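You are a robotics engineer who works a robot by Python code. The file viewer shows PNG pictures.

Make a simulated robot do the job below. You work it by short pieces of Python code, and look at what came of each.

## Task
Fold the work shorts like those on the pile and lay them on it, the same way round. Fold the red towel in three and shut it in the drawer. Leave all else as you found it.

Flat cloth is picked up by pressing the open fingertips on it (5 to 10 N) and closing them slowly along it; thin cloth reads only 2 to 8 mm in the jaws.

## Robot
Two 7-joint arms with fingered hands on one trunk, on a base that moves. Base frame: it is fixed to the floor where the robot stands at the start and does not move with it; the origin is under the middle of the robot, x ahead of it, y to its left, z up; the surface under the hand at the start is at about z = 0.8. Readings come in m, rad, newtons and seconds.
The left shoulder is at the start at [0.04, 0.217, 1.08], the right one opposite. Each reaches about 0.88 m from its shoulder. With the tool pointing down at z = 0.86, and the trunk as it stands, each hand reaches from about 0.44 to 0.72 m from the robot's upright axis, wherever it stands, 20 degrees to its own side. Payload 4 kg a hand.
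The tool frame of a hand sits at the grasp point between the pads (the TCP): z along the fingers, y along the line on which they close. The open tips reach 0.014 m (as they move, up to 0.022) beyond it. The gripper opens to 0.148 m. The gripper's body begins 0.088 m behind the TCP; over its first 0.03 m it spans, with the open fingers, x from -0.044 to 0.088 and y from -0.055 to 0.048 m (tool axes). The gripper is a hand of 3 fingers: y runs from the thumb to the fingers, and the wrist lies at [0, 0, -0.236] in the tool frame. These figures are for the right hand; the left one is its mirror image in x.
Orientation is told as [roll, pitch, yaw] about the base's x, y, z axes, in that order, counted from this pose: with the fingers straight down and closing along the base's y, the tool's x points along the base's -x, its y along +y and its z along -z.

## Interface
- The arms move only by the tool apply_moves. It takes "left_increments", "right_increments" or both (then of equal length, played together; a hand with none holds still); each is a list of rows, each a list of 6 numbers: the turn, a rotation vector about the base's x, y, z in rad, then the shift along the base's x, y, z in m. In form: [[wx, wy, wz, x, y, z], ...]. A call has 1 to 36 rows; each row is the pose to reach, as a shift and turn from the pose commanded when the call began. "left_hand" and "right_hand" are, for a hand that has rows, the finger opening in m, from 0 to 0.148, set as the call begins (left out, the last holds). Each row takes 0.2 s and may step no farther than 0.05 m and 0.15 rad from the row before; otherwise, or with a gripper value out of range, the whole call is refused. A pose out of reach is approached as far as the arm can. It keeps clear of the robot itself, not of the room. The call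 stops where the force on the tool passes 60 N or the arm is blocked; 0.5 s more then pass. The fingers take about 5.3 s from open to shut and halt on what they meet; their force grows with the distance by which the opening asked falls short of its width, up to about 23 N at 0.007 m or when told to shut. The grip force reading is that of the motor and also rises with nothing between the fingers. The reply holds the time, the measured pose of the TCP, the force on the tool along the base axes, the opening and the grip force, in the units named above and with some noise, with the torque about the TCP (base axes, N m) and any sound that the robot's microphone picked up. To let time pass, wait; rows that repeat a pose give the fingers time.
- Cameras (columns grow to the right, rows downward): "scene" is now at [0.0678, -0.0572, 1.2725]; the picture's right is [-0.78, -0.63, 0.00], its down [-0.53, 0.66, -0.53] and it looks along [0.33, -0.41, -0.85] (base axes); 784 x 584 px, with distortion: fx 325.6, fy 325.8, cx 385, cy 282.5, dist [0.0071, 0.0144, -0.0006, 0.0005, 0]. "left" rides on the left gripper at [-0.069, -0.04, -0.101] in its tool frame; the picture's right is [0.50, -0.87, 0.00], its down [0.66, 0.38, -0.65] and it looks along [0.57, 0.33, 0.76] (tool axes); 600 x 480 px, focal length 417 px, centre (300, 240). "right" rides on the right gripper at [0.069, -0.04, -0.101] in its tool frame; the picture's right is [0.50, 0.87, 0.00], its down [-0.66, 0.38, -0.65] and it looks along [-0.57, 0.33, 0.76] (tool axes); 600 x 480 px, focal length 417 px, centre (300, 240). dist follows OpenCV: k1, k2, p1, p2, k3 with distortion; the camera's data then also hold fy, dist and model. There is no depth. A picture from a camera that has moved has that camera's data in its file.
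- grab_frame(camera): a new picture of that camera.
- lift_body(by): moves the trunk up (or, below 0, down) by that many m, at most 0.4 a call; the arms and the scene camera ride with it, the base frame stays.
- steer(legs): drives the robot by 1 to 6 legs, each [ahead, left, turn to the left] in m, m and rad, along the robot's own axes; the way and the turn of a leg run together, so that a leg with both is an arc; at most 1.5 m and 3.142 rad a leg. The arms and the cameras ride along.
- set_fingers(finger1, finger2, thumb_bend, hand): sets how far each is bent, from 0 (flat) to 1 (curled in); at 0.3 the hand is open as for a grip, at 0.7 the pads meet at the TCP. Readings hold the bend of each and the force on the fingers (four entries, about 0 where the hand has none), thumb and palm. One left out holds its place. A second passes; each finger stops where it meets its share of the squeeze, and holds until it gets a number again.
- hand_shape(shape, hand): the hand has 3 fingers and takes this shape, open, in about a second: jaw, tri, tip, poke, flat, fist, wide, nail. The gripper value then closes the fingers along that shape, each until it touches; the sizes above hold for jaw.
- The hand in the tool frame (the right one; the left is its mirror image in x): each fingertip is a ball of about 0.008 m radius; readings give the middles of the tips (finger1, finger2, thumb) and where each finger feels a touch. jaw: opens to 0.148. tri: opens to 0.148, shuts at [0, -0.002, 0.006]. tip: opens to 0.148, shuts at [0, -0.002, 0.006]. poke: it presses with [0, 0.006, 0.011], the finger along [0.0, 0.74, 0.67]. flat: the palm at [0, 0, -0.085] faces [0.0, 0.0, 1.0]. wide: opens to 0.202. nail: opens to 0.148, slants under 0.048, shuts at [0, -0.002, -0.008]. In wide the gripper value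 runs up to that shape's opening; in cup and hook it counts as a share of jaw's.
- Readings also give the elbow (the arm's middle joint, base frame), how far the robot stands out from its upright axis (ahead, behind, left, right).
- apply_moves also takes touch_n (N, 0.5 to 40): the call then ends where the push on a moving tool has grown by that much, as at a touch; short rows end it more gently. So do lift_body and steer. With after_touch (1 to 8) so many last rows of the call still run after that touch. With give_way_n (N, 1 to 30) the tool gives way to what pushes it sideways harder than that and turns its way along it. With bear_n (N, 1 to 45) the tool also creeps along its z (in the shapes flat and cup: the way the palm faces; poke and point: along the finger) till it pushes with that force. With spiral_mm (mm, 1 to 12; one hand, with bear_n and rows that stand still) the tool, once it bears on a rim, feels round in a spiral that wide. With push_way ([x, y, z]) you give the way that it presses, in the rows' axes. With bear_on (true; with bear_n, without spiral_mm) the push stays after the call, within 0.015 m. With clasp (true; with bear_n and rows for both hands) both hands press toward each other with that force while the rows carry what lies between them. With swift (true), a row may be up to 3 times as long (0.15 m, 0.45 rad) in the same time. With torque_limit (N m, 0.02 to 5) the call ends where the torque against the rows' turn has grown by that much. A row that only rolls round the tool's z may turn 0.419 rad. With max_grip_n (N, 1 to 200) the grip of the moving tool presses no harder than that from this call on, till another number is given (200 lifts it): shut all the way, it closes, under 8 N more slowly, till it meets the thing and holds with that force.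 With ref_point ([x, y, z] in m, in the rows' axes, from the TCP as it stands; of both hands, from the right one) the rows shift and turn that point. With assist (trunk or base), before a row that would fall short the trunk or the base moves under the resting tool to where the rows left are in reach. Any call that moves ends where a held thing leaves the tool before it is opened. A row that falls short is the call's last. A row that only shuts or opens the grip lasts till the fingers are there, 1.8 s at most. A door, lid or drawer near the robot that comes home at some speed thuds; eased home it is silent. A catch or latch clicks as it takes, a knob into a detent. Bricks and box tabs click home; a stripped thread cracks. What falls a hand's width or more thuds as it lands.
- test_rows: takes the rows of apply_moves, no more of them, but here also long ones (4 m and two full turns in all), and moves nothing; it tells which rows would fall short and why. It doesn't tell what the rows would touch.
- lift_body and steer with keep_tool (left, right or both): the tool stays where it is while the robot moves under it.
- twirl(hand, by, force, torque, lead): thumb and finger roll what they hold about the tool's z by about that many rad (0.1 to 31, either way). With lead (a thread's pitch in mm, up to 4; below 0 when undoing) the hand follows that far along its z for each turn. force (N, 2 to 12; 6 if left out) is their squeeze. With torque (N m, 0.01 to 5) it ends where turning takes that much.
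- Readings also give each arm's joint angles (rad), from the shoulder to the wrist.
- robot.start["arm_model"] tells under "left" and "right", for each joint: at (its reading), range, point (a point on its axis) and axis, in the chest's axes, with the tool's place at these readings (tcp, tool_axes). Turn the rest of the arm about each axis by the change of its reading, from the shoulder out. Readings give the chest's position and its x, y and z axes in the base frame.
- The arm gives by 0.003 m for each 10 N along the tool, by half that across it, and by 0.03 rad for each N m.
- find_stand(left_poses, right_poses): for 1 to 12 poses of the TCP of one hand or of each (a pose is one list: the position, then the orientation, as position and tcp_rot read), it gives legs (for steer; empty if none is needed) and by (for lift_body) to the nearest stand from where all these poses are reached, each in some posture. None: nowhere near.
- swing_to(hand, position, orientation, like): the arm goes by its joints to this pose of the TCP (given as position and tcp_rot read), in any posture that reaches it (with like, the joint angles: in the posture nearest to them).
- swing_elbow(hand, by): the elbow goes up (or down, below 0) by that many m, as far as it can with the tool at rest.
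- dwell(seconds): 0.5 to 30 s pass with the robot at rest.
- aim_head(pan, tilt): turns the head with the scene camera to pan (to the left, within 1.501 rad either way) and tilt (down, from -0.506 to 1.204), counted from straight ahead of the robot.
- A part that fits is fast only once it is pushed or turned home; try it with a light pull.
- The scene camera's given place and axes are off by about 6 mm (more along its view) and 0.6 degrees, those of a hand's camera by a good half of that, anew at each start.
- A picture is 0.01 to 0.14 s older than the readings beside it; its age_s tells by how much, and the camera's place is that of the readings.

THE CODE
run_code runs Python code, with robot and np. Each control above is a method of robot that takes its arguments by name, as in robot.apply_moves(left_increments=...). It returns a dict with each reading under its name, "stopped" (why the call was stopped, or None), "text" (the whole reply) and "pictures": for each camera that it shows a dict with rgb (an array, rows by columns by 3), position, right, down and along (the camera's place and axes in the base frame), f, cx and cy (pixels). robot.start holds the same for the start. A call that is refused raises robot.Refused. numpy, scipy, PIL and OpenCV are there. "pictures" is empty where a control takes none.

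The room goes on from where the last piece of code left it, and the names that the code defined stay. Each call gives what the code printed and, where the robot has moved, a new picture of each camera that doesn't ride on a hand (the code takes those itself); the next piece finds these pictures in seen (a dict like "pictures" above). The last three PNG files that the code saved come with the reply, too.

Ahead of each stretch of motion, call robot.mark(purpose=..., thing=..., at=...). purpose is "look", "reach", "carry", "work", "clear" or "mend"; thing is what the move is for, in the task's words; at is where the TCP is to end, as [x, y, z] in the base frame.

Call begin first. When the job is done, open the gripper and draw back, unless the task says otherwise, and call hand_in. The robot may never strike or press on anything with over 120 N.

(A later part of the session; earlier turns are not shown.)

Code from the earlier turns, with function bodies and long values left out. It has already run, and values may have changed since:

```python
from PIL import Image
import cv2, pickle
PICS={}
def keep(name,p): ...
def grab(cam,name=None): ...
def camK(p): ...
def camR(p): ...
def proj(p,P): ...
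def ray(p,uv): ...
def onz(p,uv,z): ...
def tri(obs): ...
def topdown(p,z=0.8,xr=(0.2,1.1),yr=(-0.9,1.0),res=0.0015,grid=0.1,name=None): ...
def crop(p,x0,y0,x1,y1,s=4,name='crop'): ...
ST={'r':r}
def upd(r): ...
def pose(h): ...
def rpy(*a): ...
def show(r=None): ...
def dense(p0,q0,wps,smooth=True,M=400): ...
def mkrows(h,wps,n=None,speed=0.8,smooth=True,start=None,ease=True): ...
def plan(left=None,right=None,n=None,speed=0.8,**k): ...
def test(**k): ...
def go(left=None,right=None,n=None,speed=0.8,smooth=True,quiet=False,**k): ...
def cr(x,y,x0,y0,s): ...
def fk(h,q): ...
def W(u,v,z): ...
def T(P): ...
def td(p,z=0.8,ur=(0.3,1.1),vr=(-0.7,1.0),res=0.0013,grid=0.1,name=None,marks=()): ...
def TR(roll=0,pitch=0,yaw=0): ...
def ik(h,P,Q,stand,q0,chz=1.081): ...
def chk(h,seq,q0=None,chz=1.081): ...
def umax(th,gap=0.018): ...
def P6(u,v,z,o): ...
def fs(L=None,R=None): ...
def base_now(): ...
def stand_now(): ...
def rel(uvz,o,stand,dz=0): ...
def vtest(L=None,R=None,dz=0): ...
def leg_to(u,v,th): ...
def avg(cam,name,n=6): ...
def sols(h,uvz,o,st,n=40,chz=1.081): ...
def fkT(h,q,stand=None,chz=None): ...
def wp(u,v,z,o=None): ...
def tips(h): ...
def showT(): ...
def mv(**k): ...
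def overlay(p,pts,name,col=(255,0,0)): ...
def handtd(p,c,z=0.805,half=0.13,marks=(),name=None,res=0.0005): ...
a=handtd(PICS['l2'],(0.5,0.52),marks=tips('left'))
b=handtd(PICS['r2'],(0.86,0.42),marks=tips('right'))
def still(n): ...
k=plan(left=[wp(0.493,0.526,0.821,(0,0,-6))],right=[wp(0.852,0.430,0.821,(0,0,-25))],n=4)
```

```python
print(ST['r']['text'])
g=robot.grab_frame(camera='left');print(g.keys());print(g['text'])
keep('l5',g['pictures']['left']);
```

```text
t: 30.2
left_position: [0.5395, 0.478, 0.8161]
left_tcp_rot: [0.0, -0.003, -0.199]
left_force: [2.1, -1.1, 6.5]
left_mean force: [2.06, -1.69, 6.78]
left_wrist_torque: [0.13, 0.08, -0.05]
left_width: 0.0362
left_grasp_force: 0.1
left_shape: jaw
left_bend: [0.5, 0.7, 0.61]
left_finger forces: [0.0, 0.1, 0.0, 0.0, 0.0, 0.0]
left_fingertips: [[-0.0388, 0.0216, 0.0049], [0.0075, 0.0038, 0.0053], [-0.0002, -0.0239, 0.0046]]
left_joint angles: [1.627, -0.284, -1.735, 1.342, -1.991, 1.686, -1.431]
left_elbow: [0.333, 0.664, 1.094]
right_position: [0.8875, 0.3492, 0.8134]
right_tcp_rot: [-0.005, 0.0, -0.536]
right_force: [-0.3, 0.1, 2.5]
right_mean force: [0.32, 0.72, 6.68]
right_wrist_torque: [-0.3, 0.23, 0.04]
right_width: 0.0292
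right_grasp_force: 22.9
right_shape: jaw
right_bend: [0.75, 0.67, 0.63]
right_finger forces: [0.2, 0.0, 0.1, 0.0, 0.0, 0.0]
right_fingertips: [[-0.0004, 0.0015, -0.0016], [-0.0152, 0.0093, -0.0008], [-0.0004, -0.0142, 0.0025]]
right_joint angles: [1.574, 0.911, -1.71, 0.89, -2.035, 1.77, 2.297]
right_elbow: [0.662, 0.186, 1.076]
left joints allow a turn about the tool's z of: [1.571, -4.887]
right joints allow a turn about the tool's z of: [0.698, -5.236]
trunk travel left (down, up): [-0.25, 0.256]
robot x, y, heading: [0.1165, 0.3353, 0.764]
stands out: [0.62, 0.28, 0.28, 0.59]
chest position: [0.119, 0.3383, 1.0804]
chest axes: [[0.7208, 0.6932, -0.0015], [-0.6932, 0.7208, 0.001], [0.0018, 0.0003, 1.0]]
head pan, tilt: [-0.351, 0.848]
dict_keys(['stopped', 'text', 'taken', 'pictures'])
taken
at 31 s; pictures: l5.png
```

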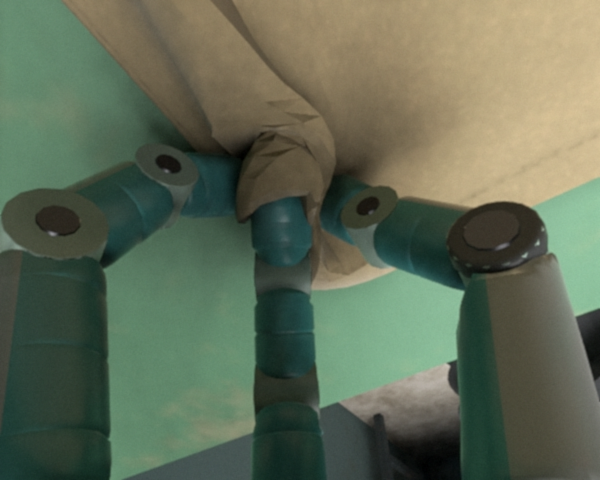

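```python
s4=avg('scene','s4',3)
td(s4,0.803,name='td4',vr=(-0.2,0.8),res=0.001);
```

```text
at 31 s; pictures: td4.png
```

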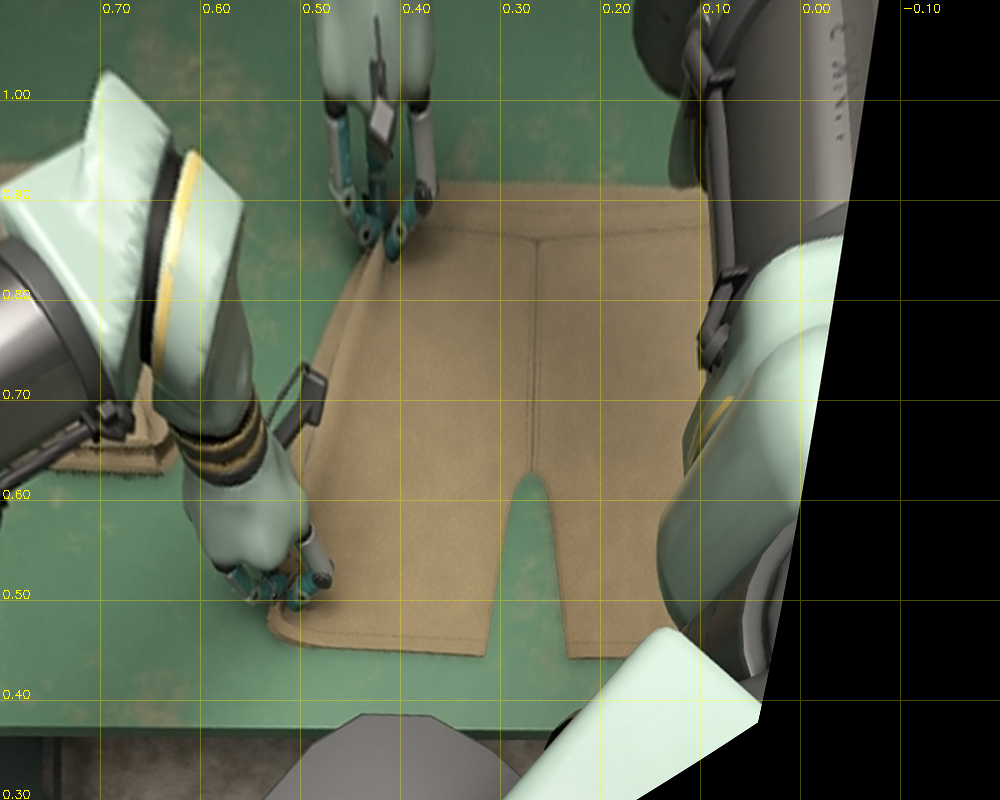

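```python
robot.mark(purpose='work',thing='work shorts, fold left leg over the right',at=list(W(0.493,0.03,0.83)))
r=mv(left=[wp(0.493,0.515,0.87,(0,0,-6)),wp(0.493,0.48,0.94,(0,-3,-4)),wp(0.493,0.435,0.985,(0,-5,0))],
     right=[wp(0.851,0.422,0.85,(3,-3,-22)),wp(0.85,0.405,0.89,(9,-10,-12)),wp(0.848,0.385,0.915,(15,-16,-3))],n=10)
grab('left','l6');grab('right','r6');
```

```text
t 34.0 stopped None stand [ 0.085  0.345 49.074] chest z 1.0803
  left [0.4935 0.4354 0.9818] rpy [-0.2 -4.7 -0. ] F [2.1, -1.0, -0.9] w 0.0162 g 23.1 ff [0.0, 0.1, 0.1, 0.0, 0.0, 0.0] 
     tips [[0.515, 0.446, 0.982], [0.506, 0.434, 0.985], [0.494, 0.424, 0.977]] q [1.944, -0.408, -1.482, 1.318, -1.881, 1.868, -1.276] el [0.27 0.63 1.2 ]
  right [0.8482 0.385  0.9136] rpy [ 15.1 -15.9  -2.7] F [0.1, 0.9, -2.3] w 0.0146 g 22.9 ff [0.1, 0.1, 0.0, 0.0, 0.0, 0.0] 
     tips [[0.852, 0.389, 0.914], [0.863, 0.394, 0.919], [0.849, 0.374, 0.906]] q [1.731, 1.312, -1.606, 1.485, -2.108, 1.581, 2.154] el [0.62 0.1  1.1 ]
   ["left joints allow a turn about the tool's z of: [0.524, -4.189]", "right joints allow a turn about the tool's z of: [0.873, -5.236]"]
at 36 s; pictures: scene, l6.png, r6.png
```

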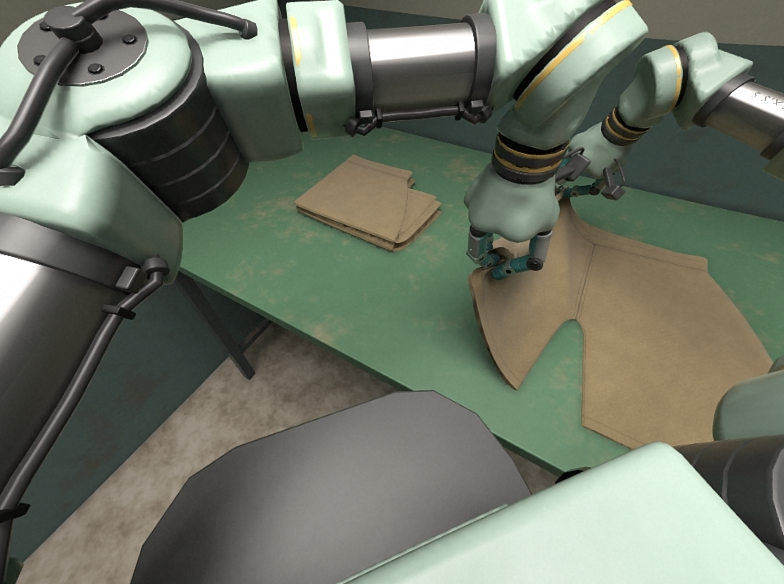

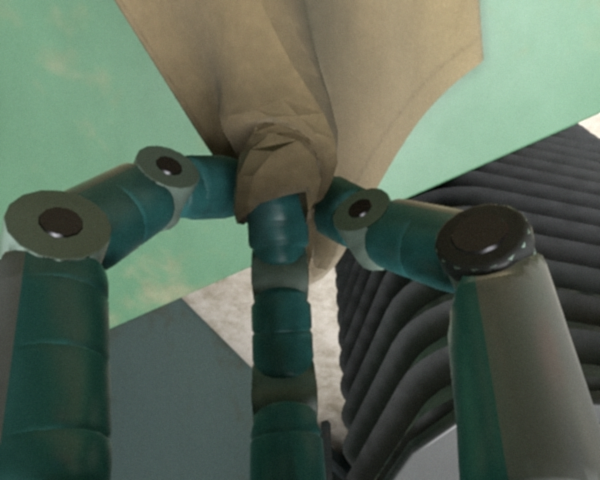

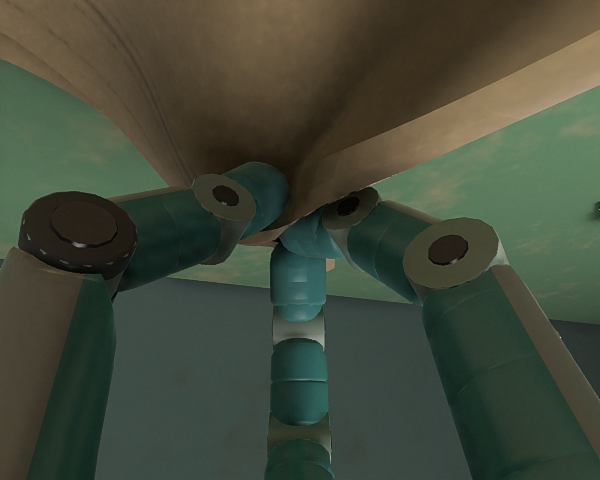

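```python
s=stand_now()
l=leg_to(0.080,s[1]-0.24,s[2]);print(l)
r=upd(robot.steer(legs=[l]));showT()
grab('left','l7');grab('right','r7');
```

```text
[-0.18456332990520086, -0.1534949088861378, 0.0]
t 37.9 stopped None stand [ 0.08   0.11  49.131] chest z 1.0803
  left [0.4875 0.1972 0.9817] rpy [-0.1 -4.7 -0. ] F [2.4, -0.6, -0.9] w 0.0159 g 22.8 ff [0.1, 0.0, 0.0, 0.0, 0.0, 0.1] 
     tips [[0.51, 0.208, 0.981], [0.501, 0.196, 0.984], [0.488, 0.186, 0.977]] q [1.944, -0.41, -1.482, 1.318, -1.881, 1.868, -1.278] el [0.27 0.4  1.2 ]
  right [0.8421 0.1474 0.9137] rpy [ 15.1 -15.9  -2.7] F [-0.2, 1.4, -1.5] w 0.0122 g 23.4 ff [0.0, 0.0, 0.0, 0.0, 0.0, 0.0] 
     tips [[0.846, 0.152, 0.913], [0.856, 0.155, 0.918], [0.844, 0.137, 0.907]] q [1.731, 1.312, -1.606, 1.484, -2.107, 1.581, 2.152] el [ 0.61 -0.14  1.1 ]
at 39 s; pictures: scene, l7.png, r7.png
```

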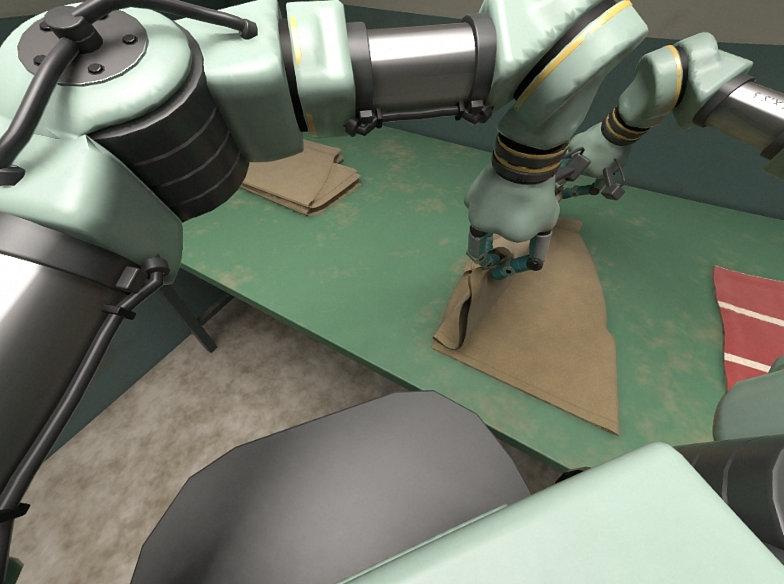

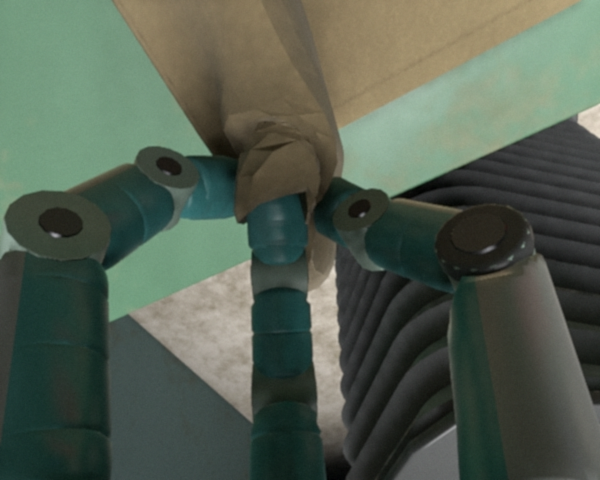

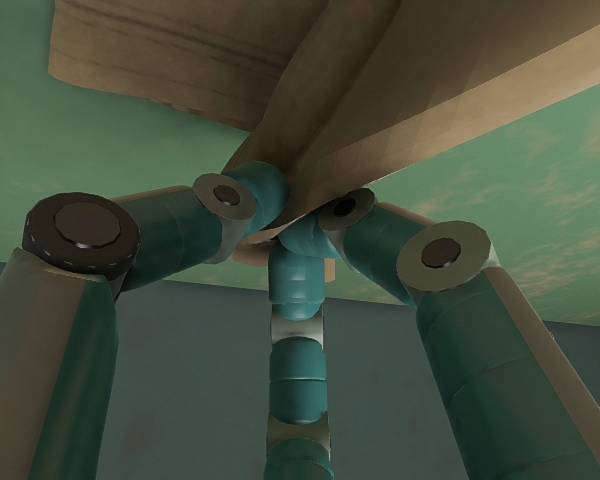

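```python
s5=avg('scene','s5',3)
a=td(s5,0.803,vr=(-0.25,0.45),ur=(0.35,1.0),res=0.001,grid=0.05)
s=stand_now();S3_=(0.078,0.05,19);Sm=(0.079,0.08,34)
r_=vtest(L=[((0.4875,0.197,0.982),(0,-5,0),Sm),((0.4875,0.197,0.982),(0,-5,0),S3_),((0.49,0.09,0.93),(0,0,5),S3_),((0.49,0.02,0.84),(15,0,8),S3_)],
  R=[((0.842,0.147,0.914),(15,-16,-3),Sm),((0.842,0.147,0.914),(15,-16,-3),S3_),((0.85,0.11,0.88),(30,-18,10),S3_),((0.85,0.10,0.84),(40,-18,20),S3_)])
if 'every row is in reach' in r_:
    l=leg_to(*S3_);print(l)
    r=upd(robot.steer(legs=[l],keep_tool='both'));showT()
s6=avg('scene','s6',3)
b=td(s6,0.803,vr=(-0.25,0.45),ur=(0.35,1.0),res=0.001,grid=0.05)
Image.fromarray(np.hstack([a,b])).save('td56.png')
```

```text
every row is in reach
[-0.03605964373609672, -0.04946751113411609, -0.5258898924767769]
t 50.2 stopped None stand [ 0.079  0.048 19.28 ] chest z 1.0802
  left [0.4876 0.1975 0.9813] rpy [-0.3 -4.6 -0.1] F [1.4, -1.0, -1.0] w 0.0159 g 23.0 ff [0.1, 0.1, 0.1, 0.1, 0.1, 0.0] 
     tips [[0.51, 0.208, 0.981], [0.502, 0.196, 0.984], [0.488, 0.186, 0.977]] q [1.906, 0.284, -1.55, 1.815, -1.922, 1.908, -0.983] el [0.34 0.45 1.2 ]
  right [0.8424 0.148  0.9141] rpy [ 15.2 -15.8  -2.6] F [-0.6, 0.0, -1.0] w 0.0122 g 23.3 ff [0.0, 0.0, 0.1, 0.0, 0.0, 0.0] 
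     tips [[0.846, 0.152, 0.913], [0.857, 0.156, 0.919], [0.845, 0.138, 0.907]] q [1.648, 0.199, -1.531, 0.541, -1.984, 1.525, 1.806] el [ 0.54 -0.06  1.11]
at 51 s; pictures: scene, td56.png
```

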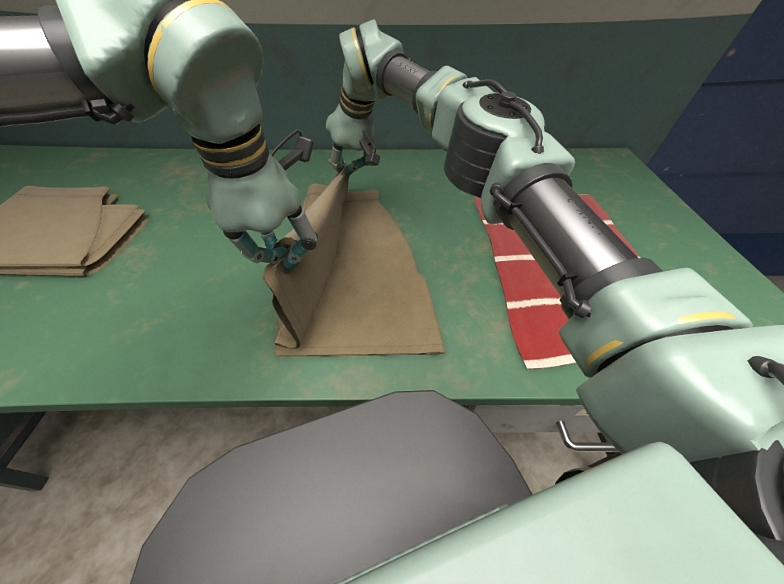

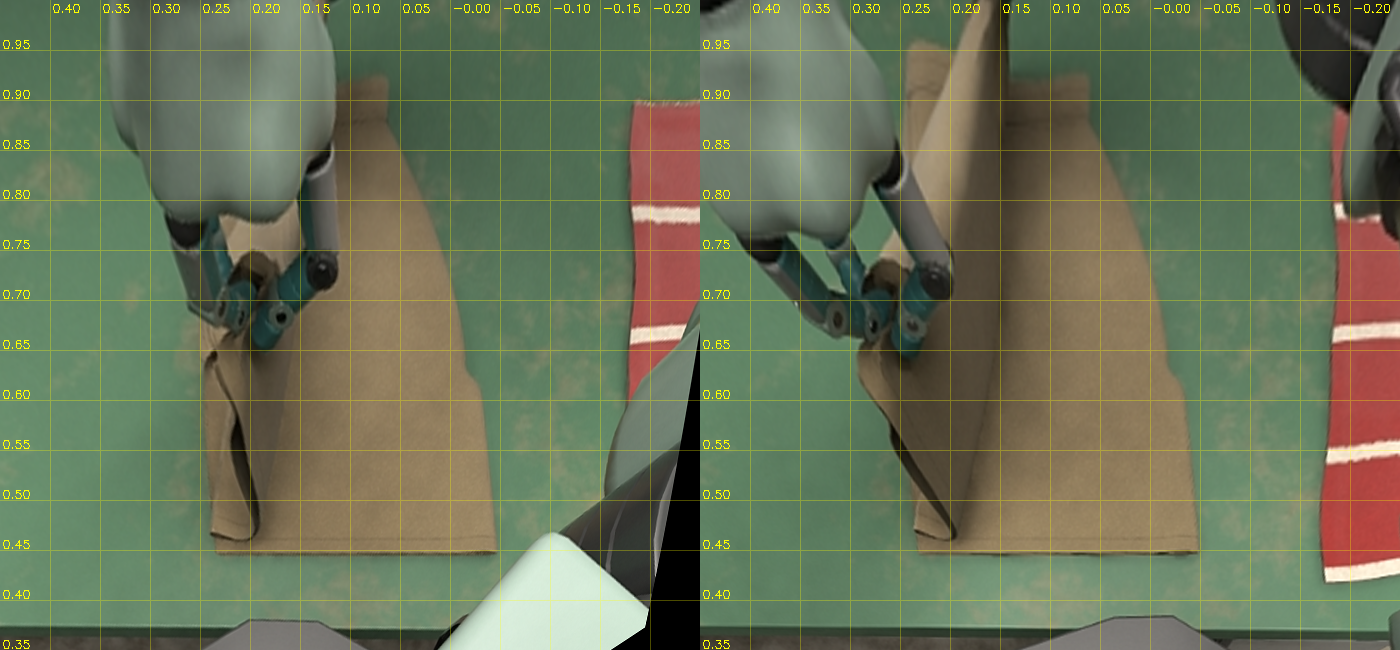

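```python
r=mv(left=[wp(0.487,0.115,0.945,(0,-3,3)),wp(0.486,0.055,0.89,(2,0,6)),wp(0.486,0.026,0.838,(4,0,8))],
     right=[wp(0.846,0.13,0.892,(25,-17,6)),wp(0.849,0.115,0.866,(34,-18,14)),wp(0.85,0.108,0.842,(42,-18,20))],n=10)
s7=avg('scene','s7',3)
b=td(s7,0.805,vr=(-0.25,0.45),ur=(0.35,1.0),res=0.001,grid=0.05,name='td7')
grab('left','l8');grab('right','r8');
```

```text
t 53.7 stopped None stand [ 0.079  0.048 19.28 ] chest z 1.0799
  left [0.4871 0.0255 0.8382] rpy [ 3.8 -0.   7.9] F [4.5, 0.5, 0.0] w 0.0157 g 22.9 ff [0.0, 0.1, 0.1, 0.1, 0.0, 0.1] 
     tips [[0.506, 0.04, 0.837], [0.501, 0.025, 0.84], [0.489, 0.015, 0.833]] q [1.658, -0.222, -1.682, 1.531, -2.07, 1.826, -0.599] el [0.41 0.28 1.11]
  right [0.8488 0.1068 0.8419] rpy [ 42.  -18.5  19.5] F [-4.3, -0.2, -0.3] w 0.0108 g 23.1 ff [0.1, 0.0, 0.0, 0.0, 0.0, 0.0] 
     tips [[0.85, 0.113, 0.844], [0.857, 0.117, 0.852], [0.855, 0.103, 0.833]] q [1.33, 0.513, -1.21, 0.815, -1.676, 1.159, 1.227] el [ 0.54 -0.18  1.01]
   ["left joints allow a turn about the tool's z of: [2.443, -4.014]", "right joints allow a turn about the tool's z of: [1.745, -4.189]"]
at 54 s; pictures: scene, td7.png, l8.png, r8.png
```

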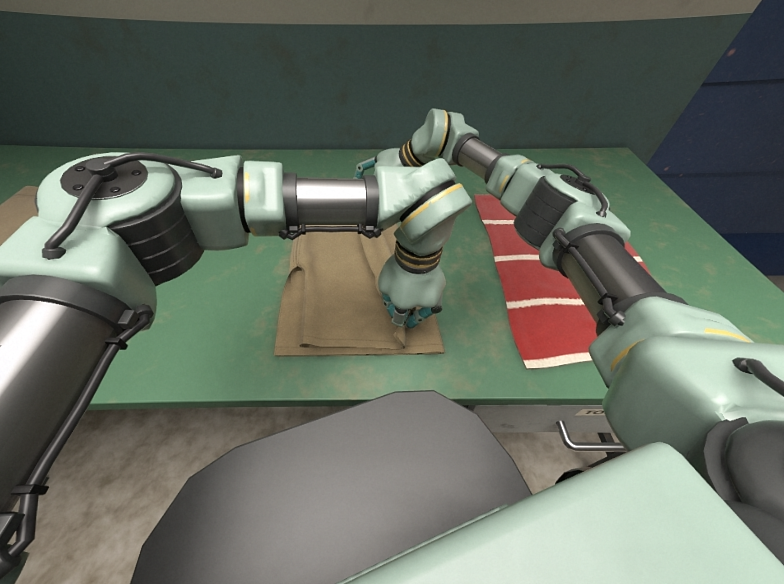

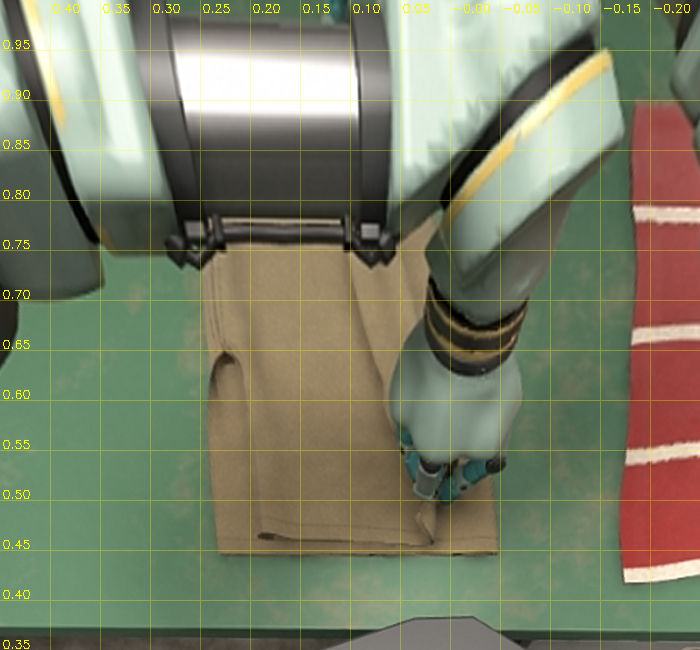

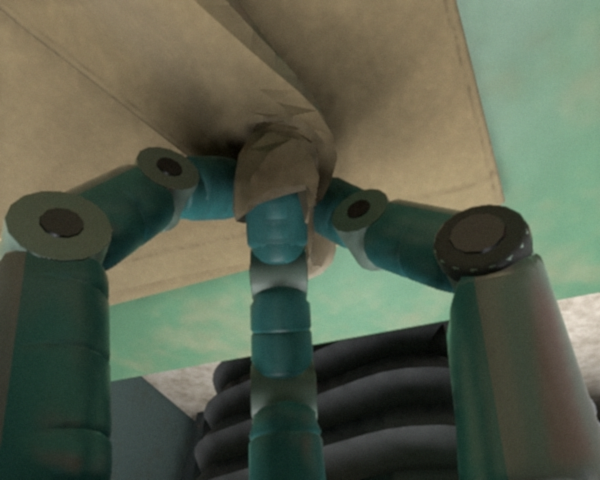

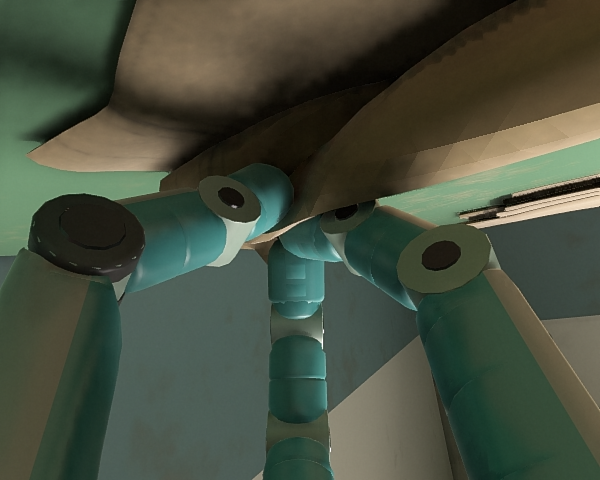

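```python
robot.mark(purpose='mend',thing='work shorts, line up the top half',at=list(W(0.487,0.068,0.838)))
L=[wp(0.490,0.09,0.92,(2,0,5)),wp(0.490,0.20,1.0,(0,-3,0)),wp(0.488,0.262,1.02,(0,-4,0))]
R=[wp(0.843,0.135,0.88,(38,-19,14)),wp(0.833,0.175,0.915,(32,-21,6)),wp(0.828,0.20,0.925,(30,-22,2))]
t=test(left=L,right=R)
if 'every row is in reach' in t:
    r=mv(left=L,right=R,n=10)
    s8=avg('scene','s8',3)
    b=td(s8,0.805,vr=(-0.25,0.45),ur=(0.35,1.0),res=0.001,grid=0.05,name='td8')
```

```text
every row is in reach
left fingertips at the last pose, as now bent (base frame): [[0.531, 0.224, 1.019], [0.522, 0.212, 1.022], [0.508, 0.204, 1.015]]
right fingertips at the last pose, as now bent (base frame): [[0.848, 0.129, 0.926], [0.857, 0.13, 0.933], [0.847, 0.116, 0.916]]
t 57.0 stopped None stand [ 0.079  0.048 19.28 ] chest z 1.0796
  left [0.4869 0.2616 1.0196] rpy [ 0.5 -4.   0.2] F [0.8, -0.8, -0.7] w 0.0154 g 23.1 ff [0.0, 0.0, 0.0, 0.1, 0.0, 0.0] 
     tips [[0.507, 0.272, 1.02], [0.502, 0.26, 1.023], [0.487, 0.251, 1.015]] q [2.007, 0.414, -1.597, 1.772, -1.859, 1.965, -1.183] el [0.3  0.48 1.22]
  right [0.8287 0.2008 0.9248] rpy [ 30.  -21.6   2.5] F [-0.5, 0.2, -0.8] w 0.0108 g 22.9 ff [0.0, 0.0, 0.1, 0.1, 0.0, 0.0] 
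     tips [[0.832, 0.205, 0.925], [0.841, 0.209, 0.933], [0.833, 0.194, 0.916]] q [1.566, 0.326, -1.391, 0.878, -1.955, 1.262, 1.934] el [ 0.55 -0.11  1.08]
   ["left joints allow a turn about the tool's z of: [1.745, -4.712]", "right joints allow a turn about the tool's z of: [1.396, -4.887]"]
at 59 s; pictures: scene, td8.png
```

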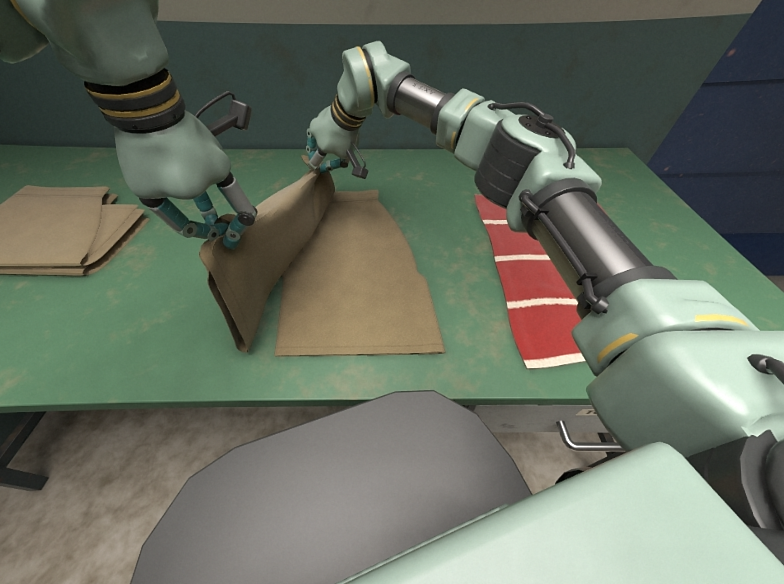

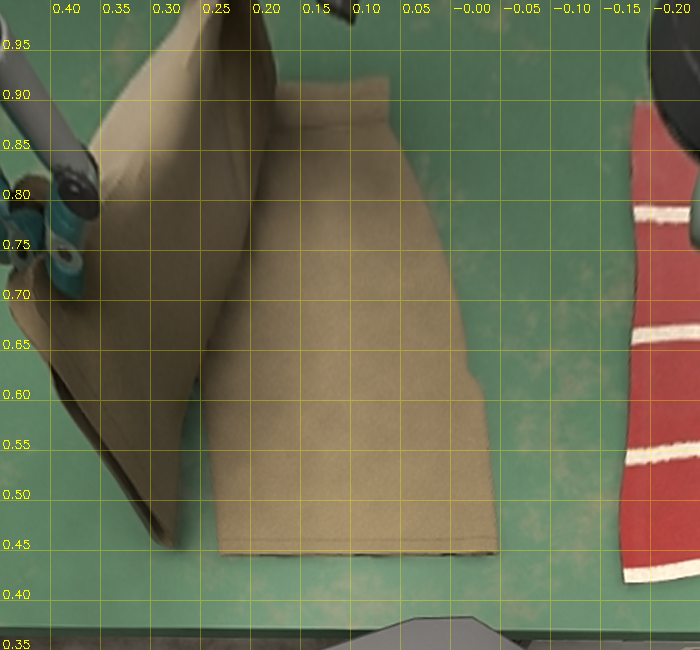

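```python
L=[wp(0.486,0.197,0.983,(0,-4,1)),wp(0.485,0.13,0.935,(4,-2,4)),wp(0.484,0.085,0.875,(9,0,6)),wp(0.484,0.069,0.836,(12,0,8))]
R=[wp(0.836,0.182,0.912,(33,-21,6)),wp(0.842,0.162,0.89,(37,-20,11)),wp(0.844,0.148,0.862,(42,-19,16)),wp(0.845,0.143,0.842,(45,-18,20))]
t=test(left=L,right=R)
if 'every row is in reach' in t:
    r=mv(left=L,right=R,n=13)
    s9=avg('scene','s9',3)
    b=td(s9,0.805,vr=(-0.25,0.45),ur=(0.35,1.0),res=0.001,grid=0.05,name='td9')
    grab('left','l9');grab('right','r9');
```

```text
every row is in reach
left fingertips at the last pose, as now bent (base frame): [[0.508, 0.036, 0.837], [0.503, 0.022, 0.839], [0.489, 0.014, 0.83]]
right fingertips at the last pose, as now bent (base frame): [[0.857, 0.069, 0.844], [0.864, 0.073, 0.853], [0.861, 0.06, 0.833]]
t 64.2 stopped None stand [ 0.079  0.048 19.28 ] chest z 1.0797
  left [0.4849 0.0678 0.8358] rpy [11.8 -0.2  7.9] F [3.1, 0.5, 0.5] w 0.0154 g 23.0 ff [0.1, 0.0, 0.0, 0.0, 0.1, 0.0] 
     tips [[0.504, 0.081, 0.837], [0.5, 0.067, 0.838], [0.486, 0.057, 0.831]] q [1.716, -0.206, -1.768, 1.567, -2.065, 1.881, -0.623] el [0.41 0.28 1.12]
  right [0.8454 0.1412 0.8412] rpy [ 45.1 -17.8  19.9] F [-3.4, 0.3, -0.3] w 0.0108 g 22.7 ff [0.1, 0.0, 0.0, 0.0, 0.0, 0.0] 
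     tips [[0.847, 0.147, 0.844], [0.854, 0.151, 0.852], [0.852, 0.138, 0.832]] q [1.321, 0.442, -1.18, 0.747, -1.641, 1.141, 1.189] el [ 0.54 -0.16  1.  ]
   ["left joints allow a turn about the tool's z of: [2.443, -4.014]", "right joints allow a turn about the tool's z of: [1.745, -4.189]"]
at 64 s; pictures: scene, td9.png, l9.png, r9.png
```

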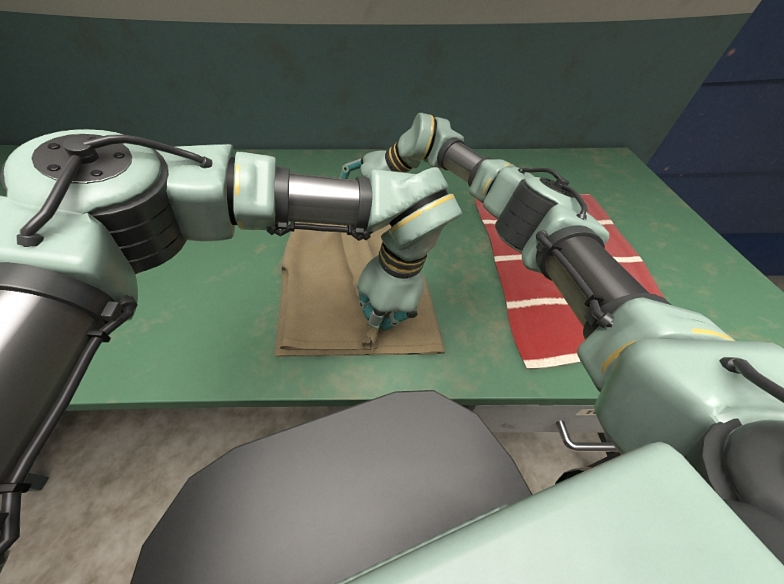

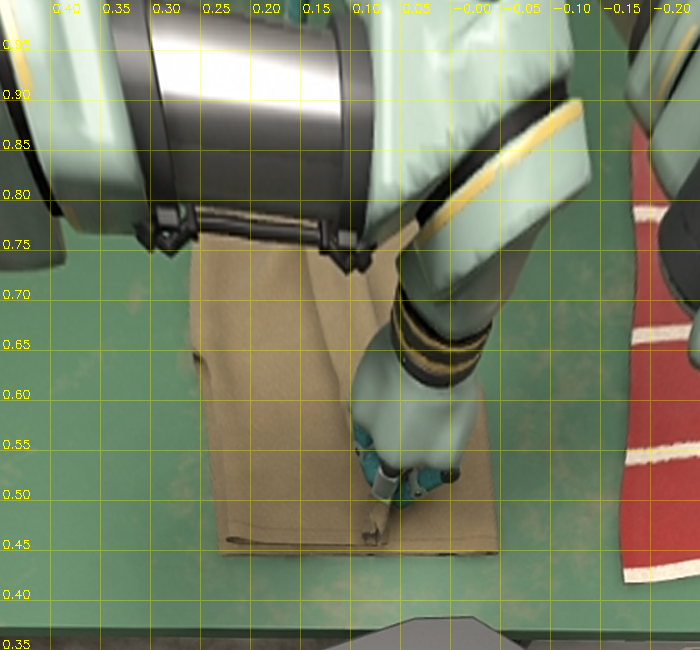

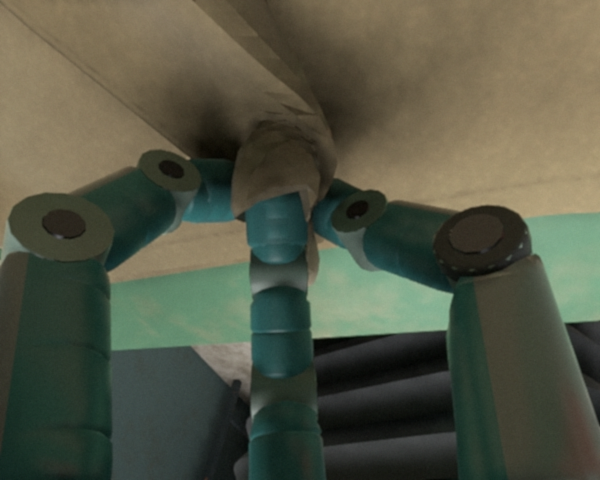

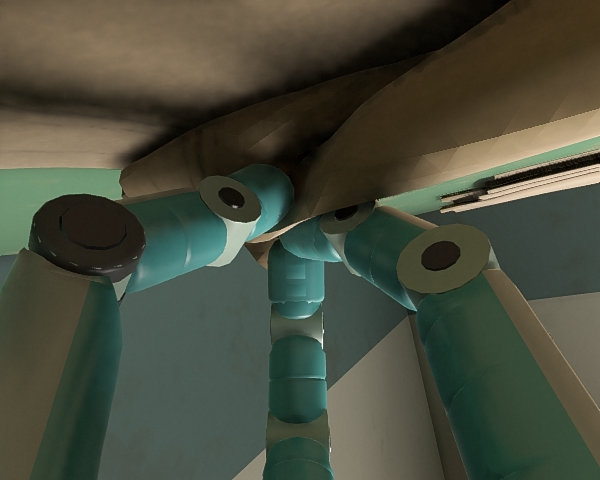

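```python
robot.mark(purpose='clear',thing='work shorts',at=list(W(0.484,0.0,0.86)))
r=mv(left=[wp(0.484,0.058,0.838,(10,0,8))],right=[wp(0.845,0.130,0.853,(45,-18,20))],n=9,left_hand=0.06,right_hand=0.06)
s10=avg('scene','s10',3)
b=td(s10,0.805,vr=(-0.25,0.45),ur=(0.35,1.0),res=0.001,grid=0.05,name='td10')
grab('left','l10');grab('right','r10');
```

```text
t 67.3 stopped None stand [ 0.079  0.048 19.28 ] chest z 1.0797
  left [0.483  0.059  0.8382] rpy [9.8 0.1 7.8] F [0.2, 0.0, -0.1] w 0.0613 g 0.0 ff [0.1, 0.0, 0.1, 0.1, 0.0, 0.0] 
     tips [[0.515, 0.083, 0.836], [0.448, 0.074, 0.835], [0.489, 0.023, 0.825]] q [1.707, -0.202, -1.744, 1.569, -2.058, 1.869, -0.614] el [0.41 0.28 1.12]
  right [0.8449 0.1315 0.8538] rpy [ 45.1 -18.1  19.7] F [0.3, 0.5, -0.9] w 0.0599 g 0.0 ff [0.0, 0.0, 0.0, 0.0, 0.0, 0.1] 
     tips [[0.809, 0.141, 0.843], [0.863, 0.156, 0.877], [0.867, 0.11, 0.83]] q [1.333, 0.476, -1.183, 0.792, -1.646, 1.157, 1.21] el [ 0.55 -0.17  1.01]
   ["left joints allow a turn about the tool's z of: [2.443, -4.014]", "right joints allow a turn about the tool's z of: [1.745, -4.189]"]
at 67 s; pictures: scene, td10.png, l10.png, r10.png
```

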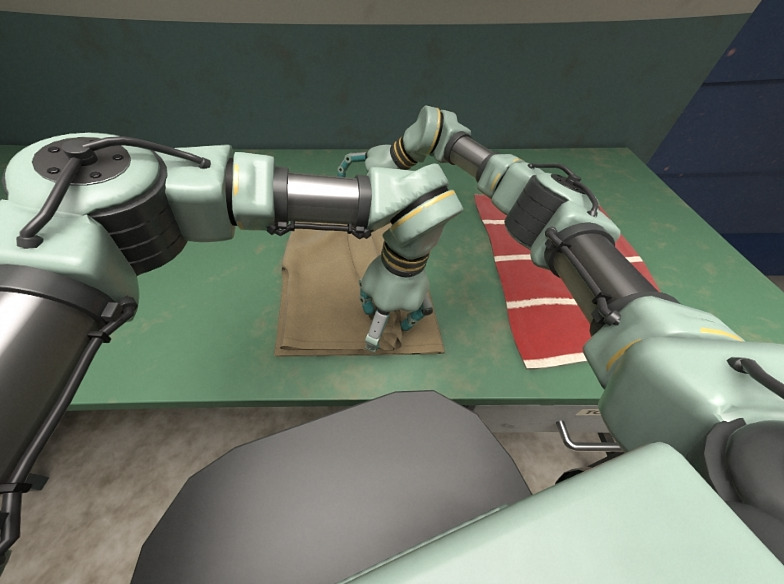

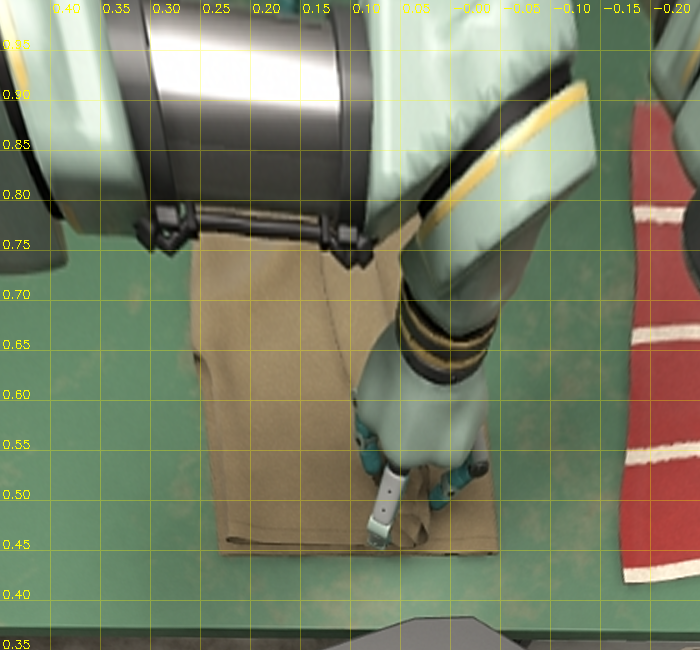

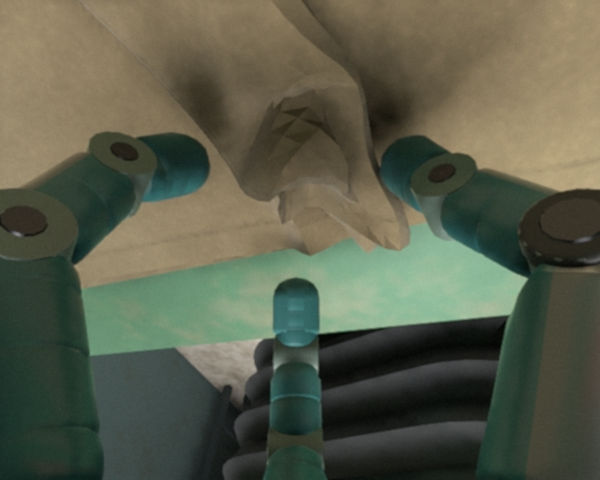

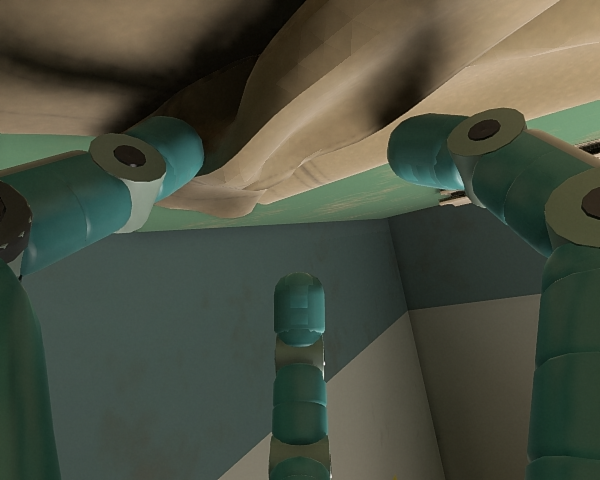

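```python
robot.mark(purpose='work',thing='work shorts, smooth the curled seam edge',at=list(W(0.495,-0.048,0.835)))
L=[wp(0.492,0.066,0.833,(-5,0,8)),wp(0.495,0.05,0.8295,(-14,0,8)),wp(0.495,0.0,0.830,(-18,0,8)),wp(0.495,-0.048,0.833,(-22,0,8)),wp(0.495,-0.04,0.89,(-20,0,8)),wp(0.50,0.12,0.94,(-8,0,10)),wp(0.52,0.36,0.93,(0,0,15))]
t=test(left=L)
if 'every row is in reach' in t:
    r=mv(left=L[:4],speed=0.5)
    grab('left','l11')
    r=mv(left=L[4:])
    s11=avg('scene','s11',3)
    b=td(s11,0.805,vr=(-0.25,0.45),ur=(0.35,1.0),res=0.001,grid=0.05,name='td11')
    grab('right','r11');
```

```text
every row is in reach
left fingertips at the last pose, as now bent (base frame): [[0.581, 0.335, 0.924], [0.515, 0.323, 0.924], [0.557, 0.273, 0.924]]
t 69.9 stopped None stand [ 0.079  0.048 19.28 ] chest z 1.0803
  left [ 0.4947 -0.048   0.8325] rpy [-21.8  -0.1   8.2] F [0.3, -0.3, 0.5] w 0.0605 g 0.1 ff [0.0, 0.1, 0.1, 0.0, 0.0, 0.1] 
     tips [[0.525, -0.028, 0.818], [0.46, -0.037, 0.821], [0.501, -0.085, 0.84]] q [1.426, -0.145, -1.497, 1.566, -2.089, 1.536, -0.524] el [0.41 0.3  1.03]
  right [0.8447 0.1312 0.8538] rpy [ 45.1 -18.   19.7] F [0.6, 0.2, -0.3] w 0.0599 g 0.1 ff [0.0, 0.0, 0.0, 0.0, 0.1, 0.0] 
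     tips [[0.809, 0.14, 0.843], [0.863, 0.155, 0.877], [0.866, 0.11, 0.83]] q [1.333, 0.476, -1.183, 0.794, -1.646, 1.155, 1.211] el [ 0.54 -0.17  1.01]
   ["left joints allow a turn about the tool's z of: [2.443, -4.014]"]
t 74.2 stopped None stand [ 0.079  0.048 19.28 ] chest z 1.081
  left [0.5203 0.3602 0.9303] rpy [-0.1 -0.1 15.1] F [-0.1, -0.5, -0.1] w 0.0608 g 0.1 ff [0.0, 0.1, 0.0, 0.0, 0.1, 0.0] 
     tips [[0.547, 0.388, 0.924], [0.484, 0.37, 0.924], [0.531, 0.324, 0.924]] q [1.82, 0.543, -1.682, 1.627, -1.977, 1.916, -1.189] el [0.29 0.52 1.16]
  right [0.8444 0.132  0.8539] rpy [ 45.1 -18.   19.7] F [0.2, 0.3, -0.4] w 0.0599 g 0.0 ff [0.1, 0.0, 0.0, 0.0, 0.0, 0.1] 
     tips [[0.809, 0.141, 0.843], [0.862, 0.156, 0.877], [0.866, 0.11, 0.83]] q [1.332, 0.476, -1.183, 0.792, -1.646, 1.154, 1.211] el [ 0.54 -0.17  1.01]
   ["left joints allow a turn about the tool's z of: [1.745, -4.712]"]
at 74 s; pictures: scene, l11.png, td11.png, r11.png
```

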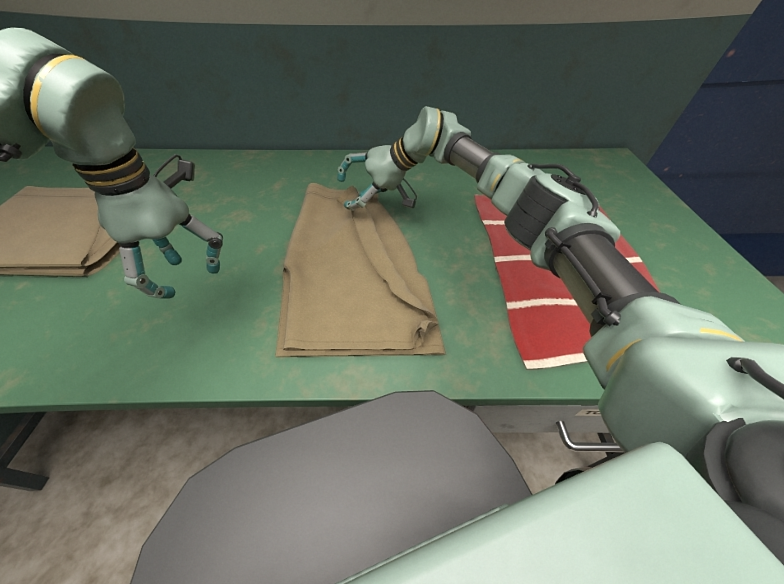

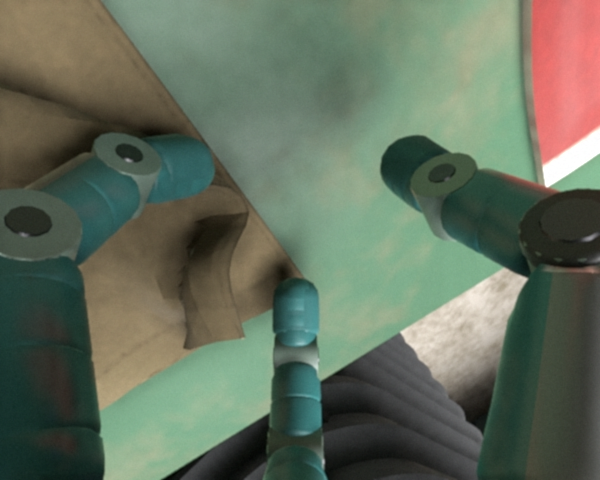

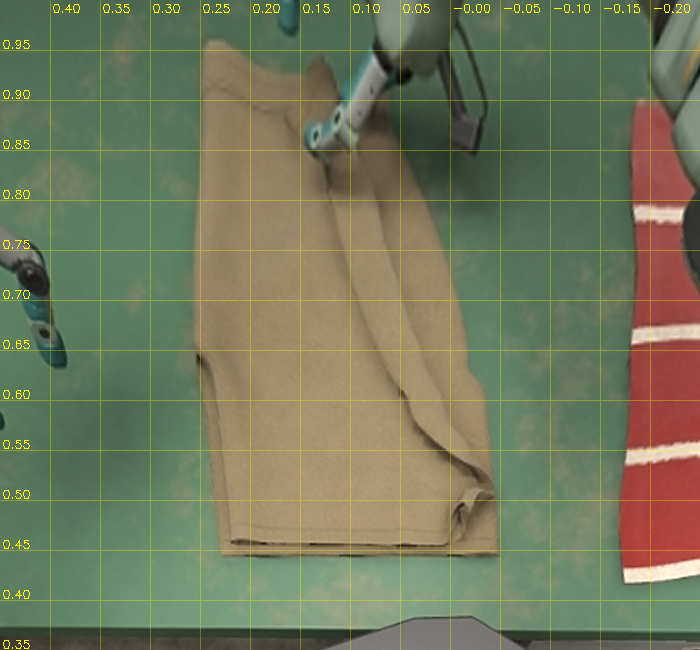

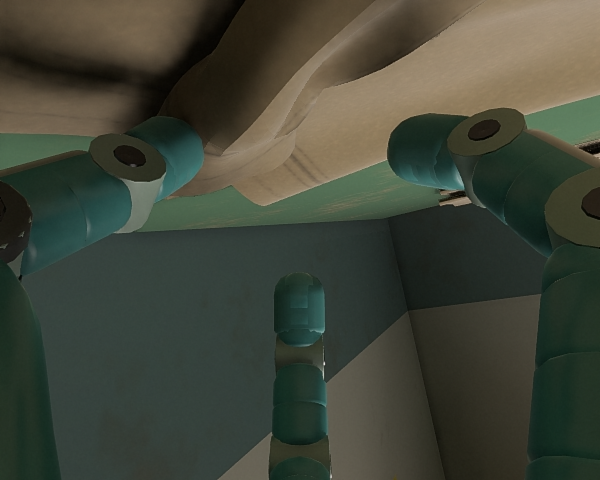

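```python
s11=avg('scene','s11',6)
crop(s11,265,165,455,365,s=6,name='c11');
```

```text
at 74 s; pictures: c11.png
```

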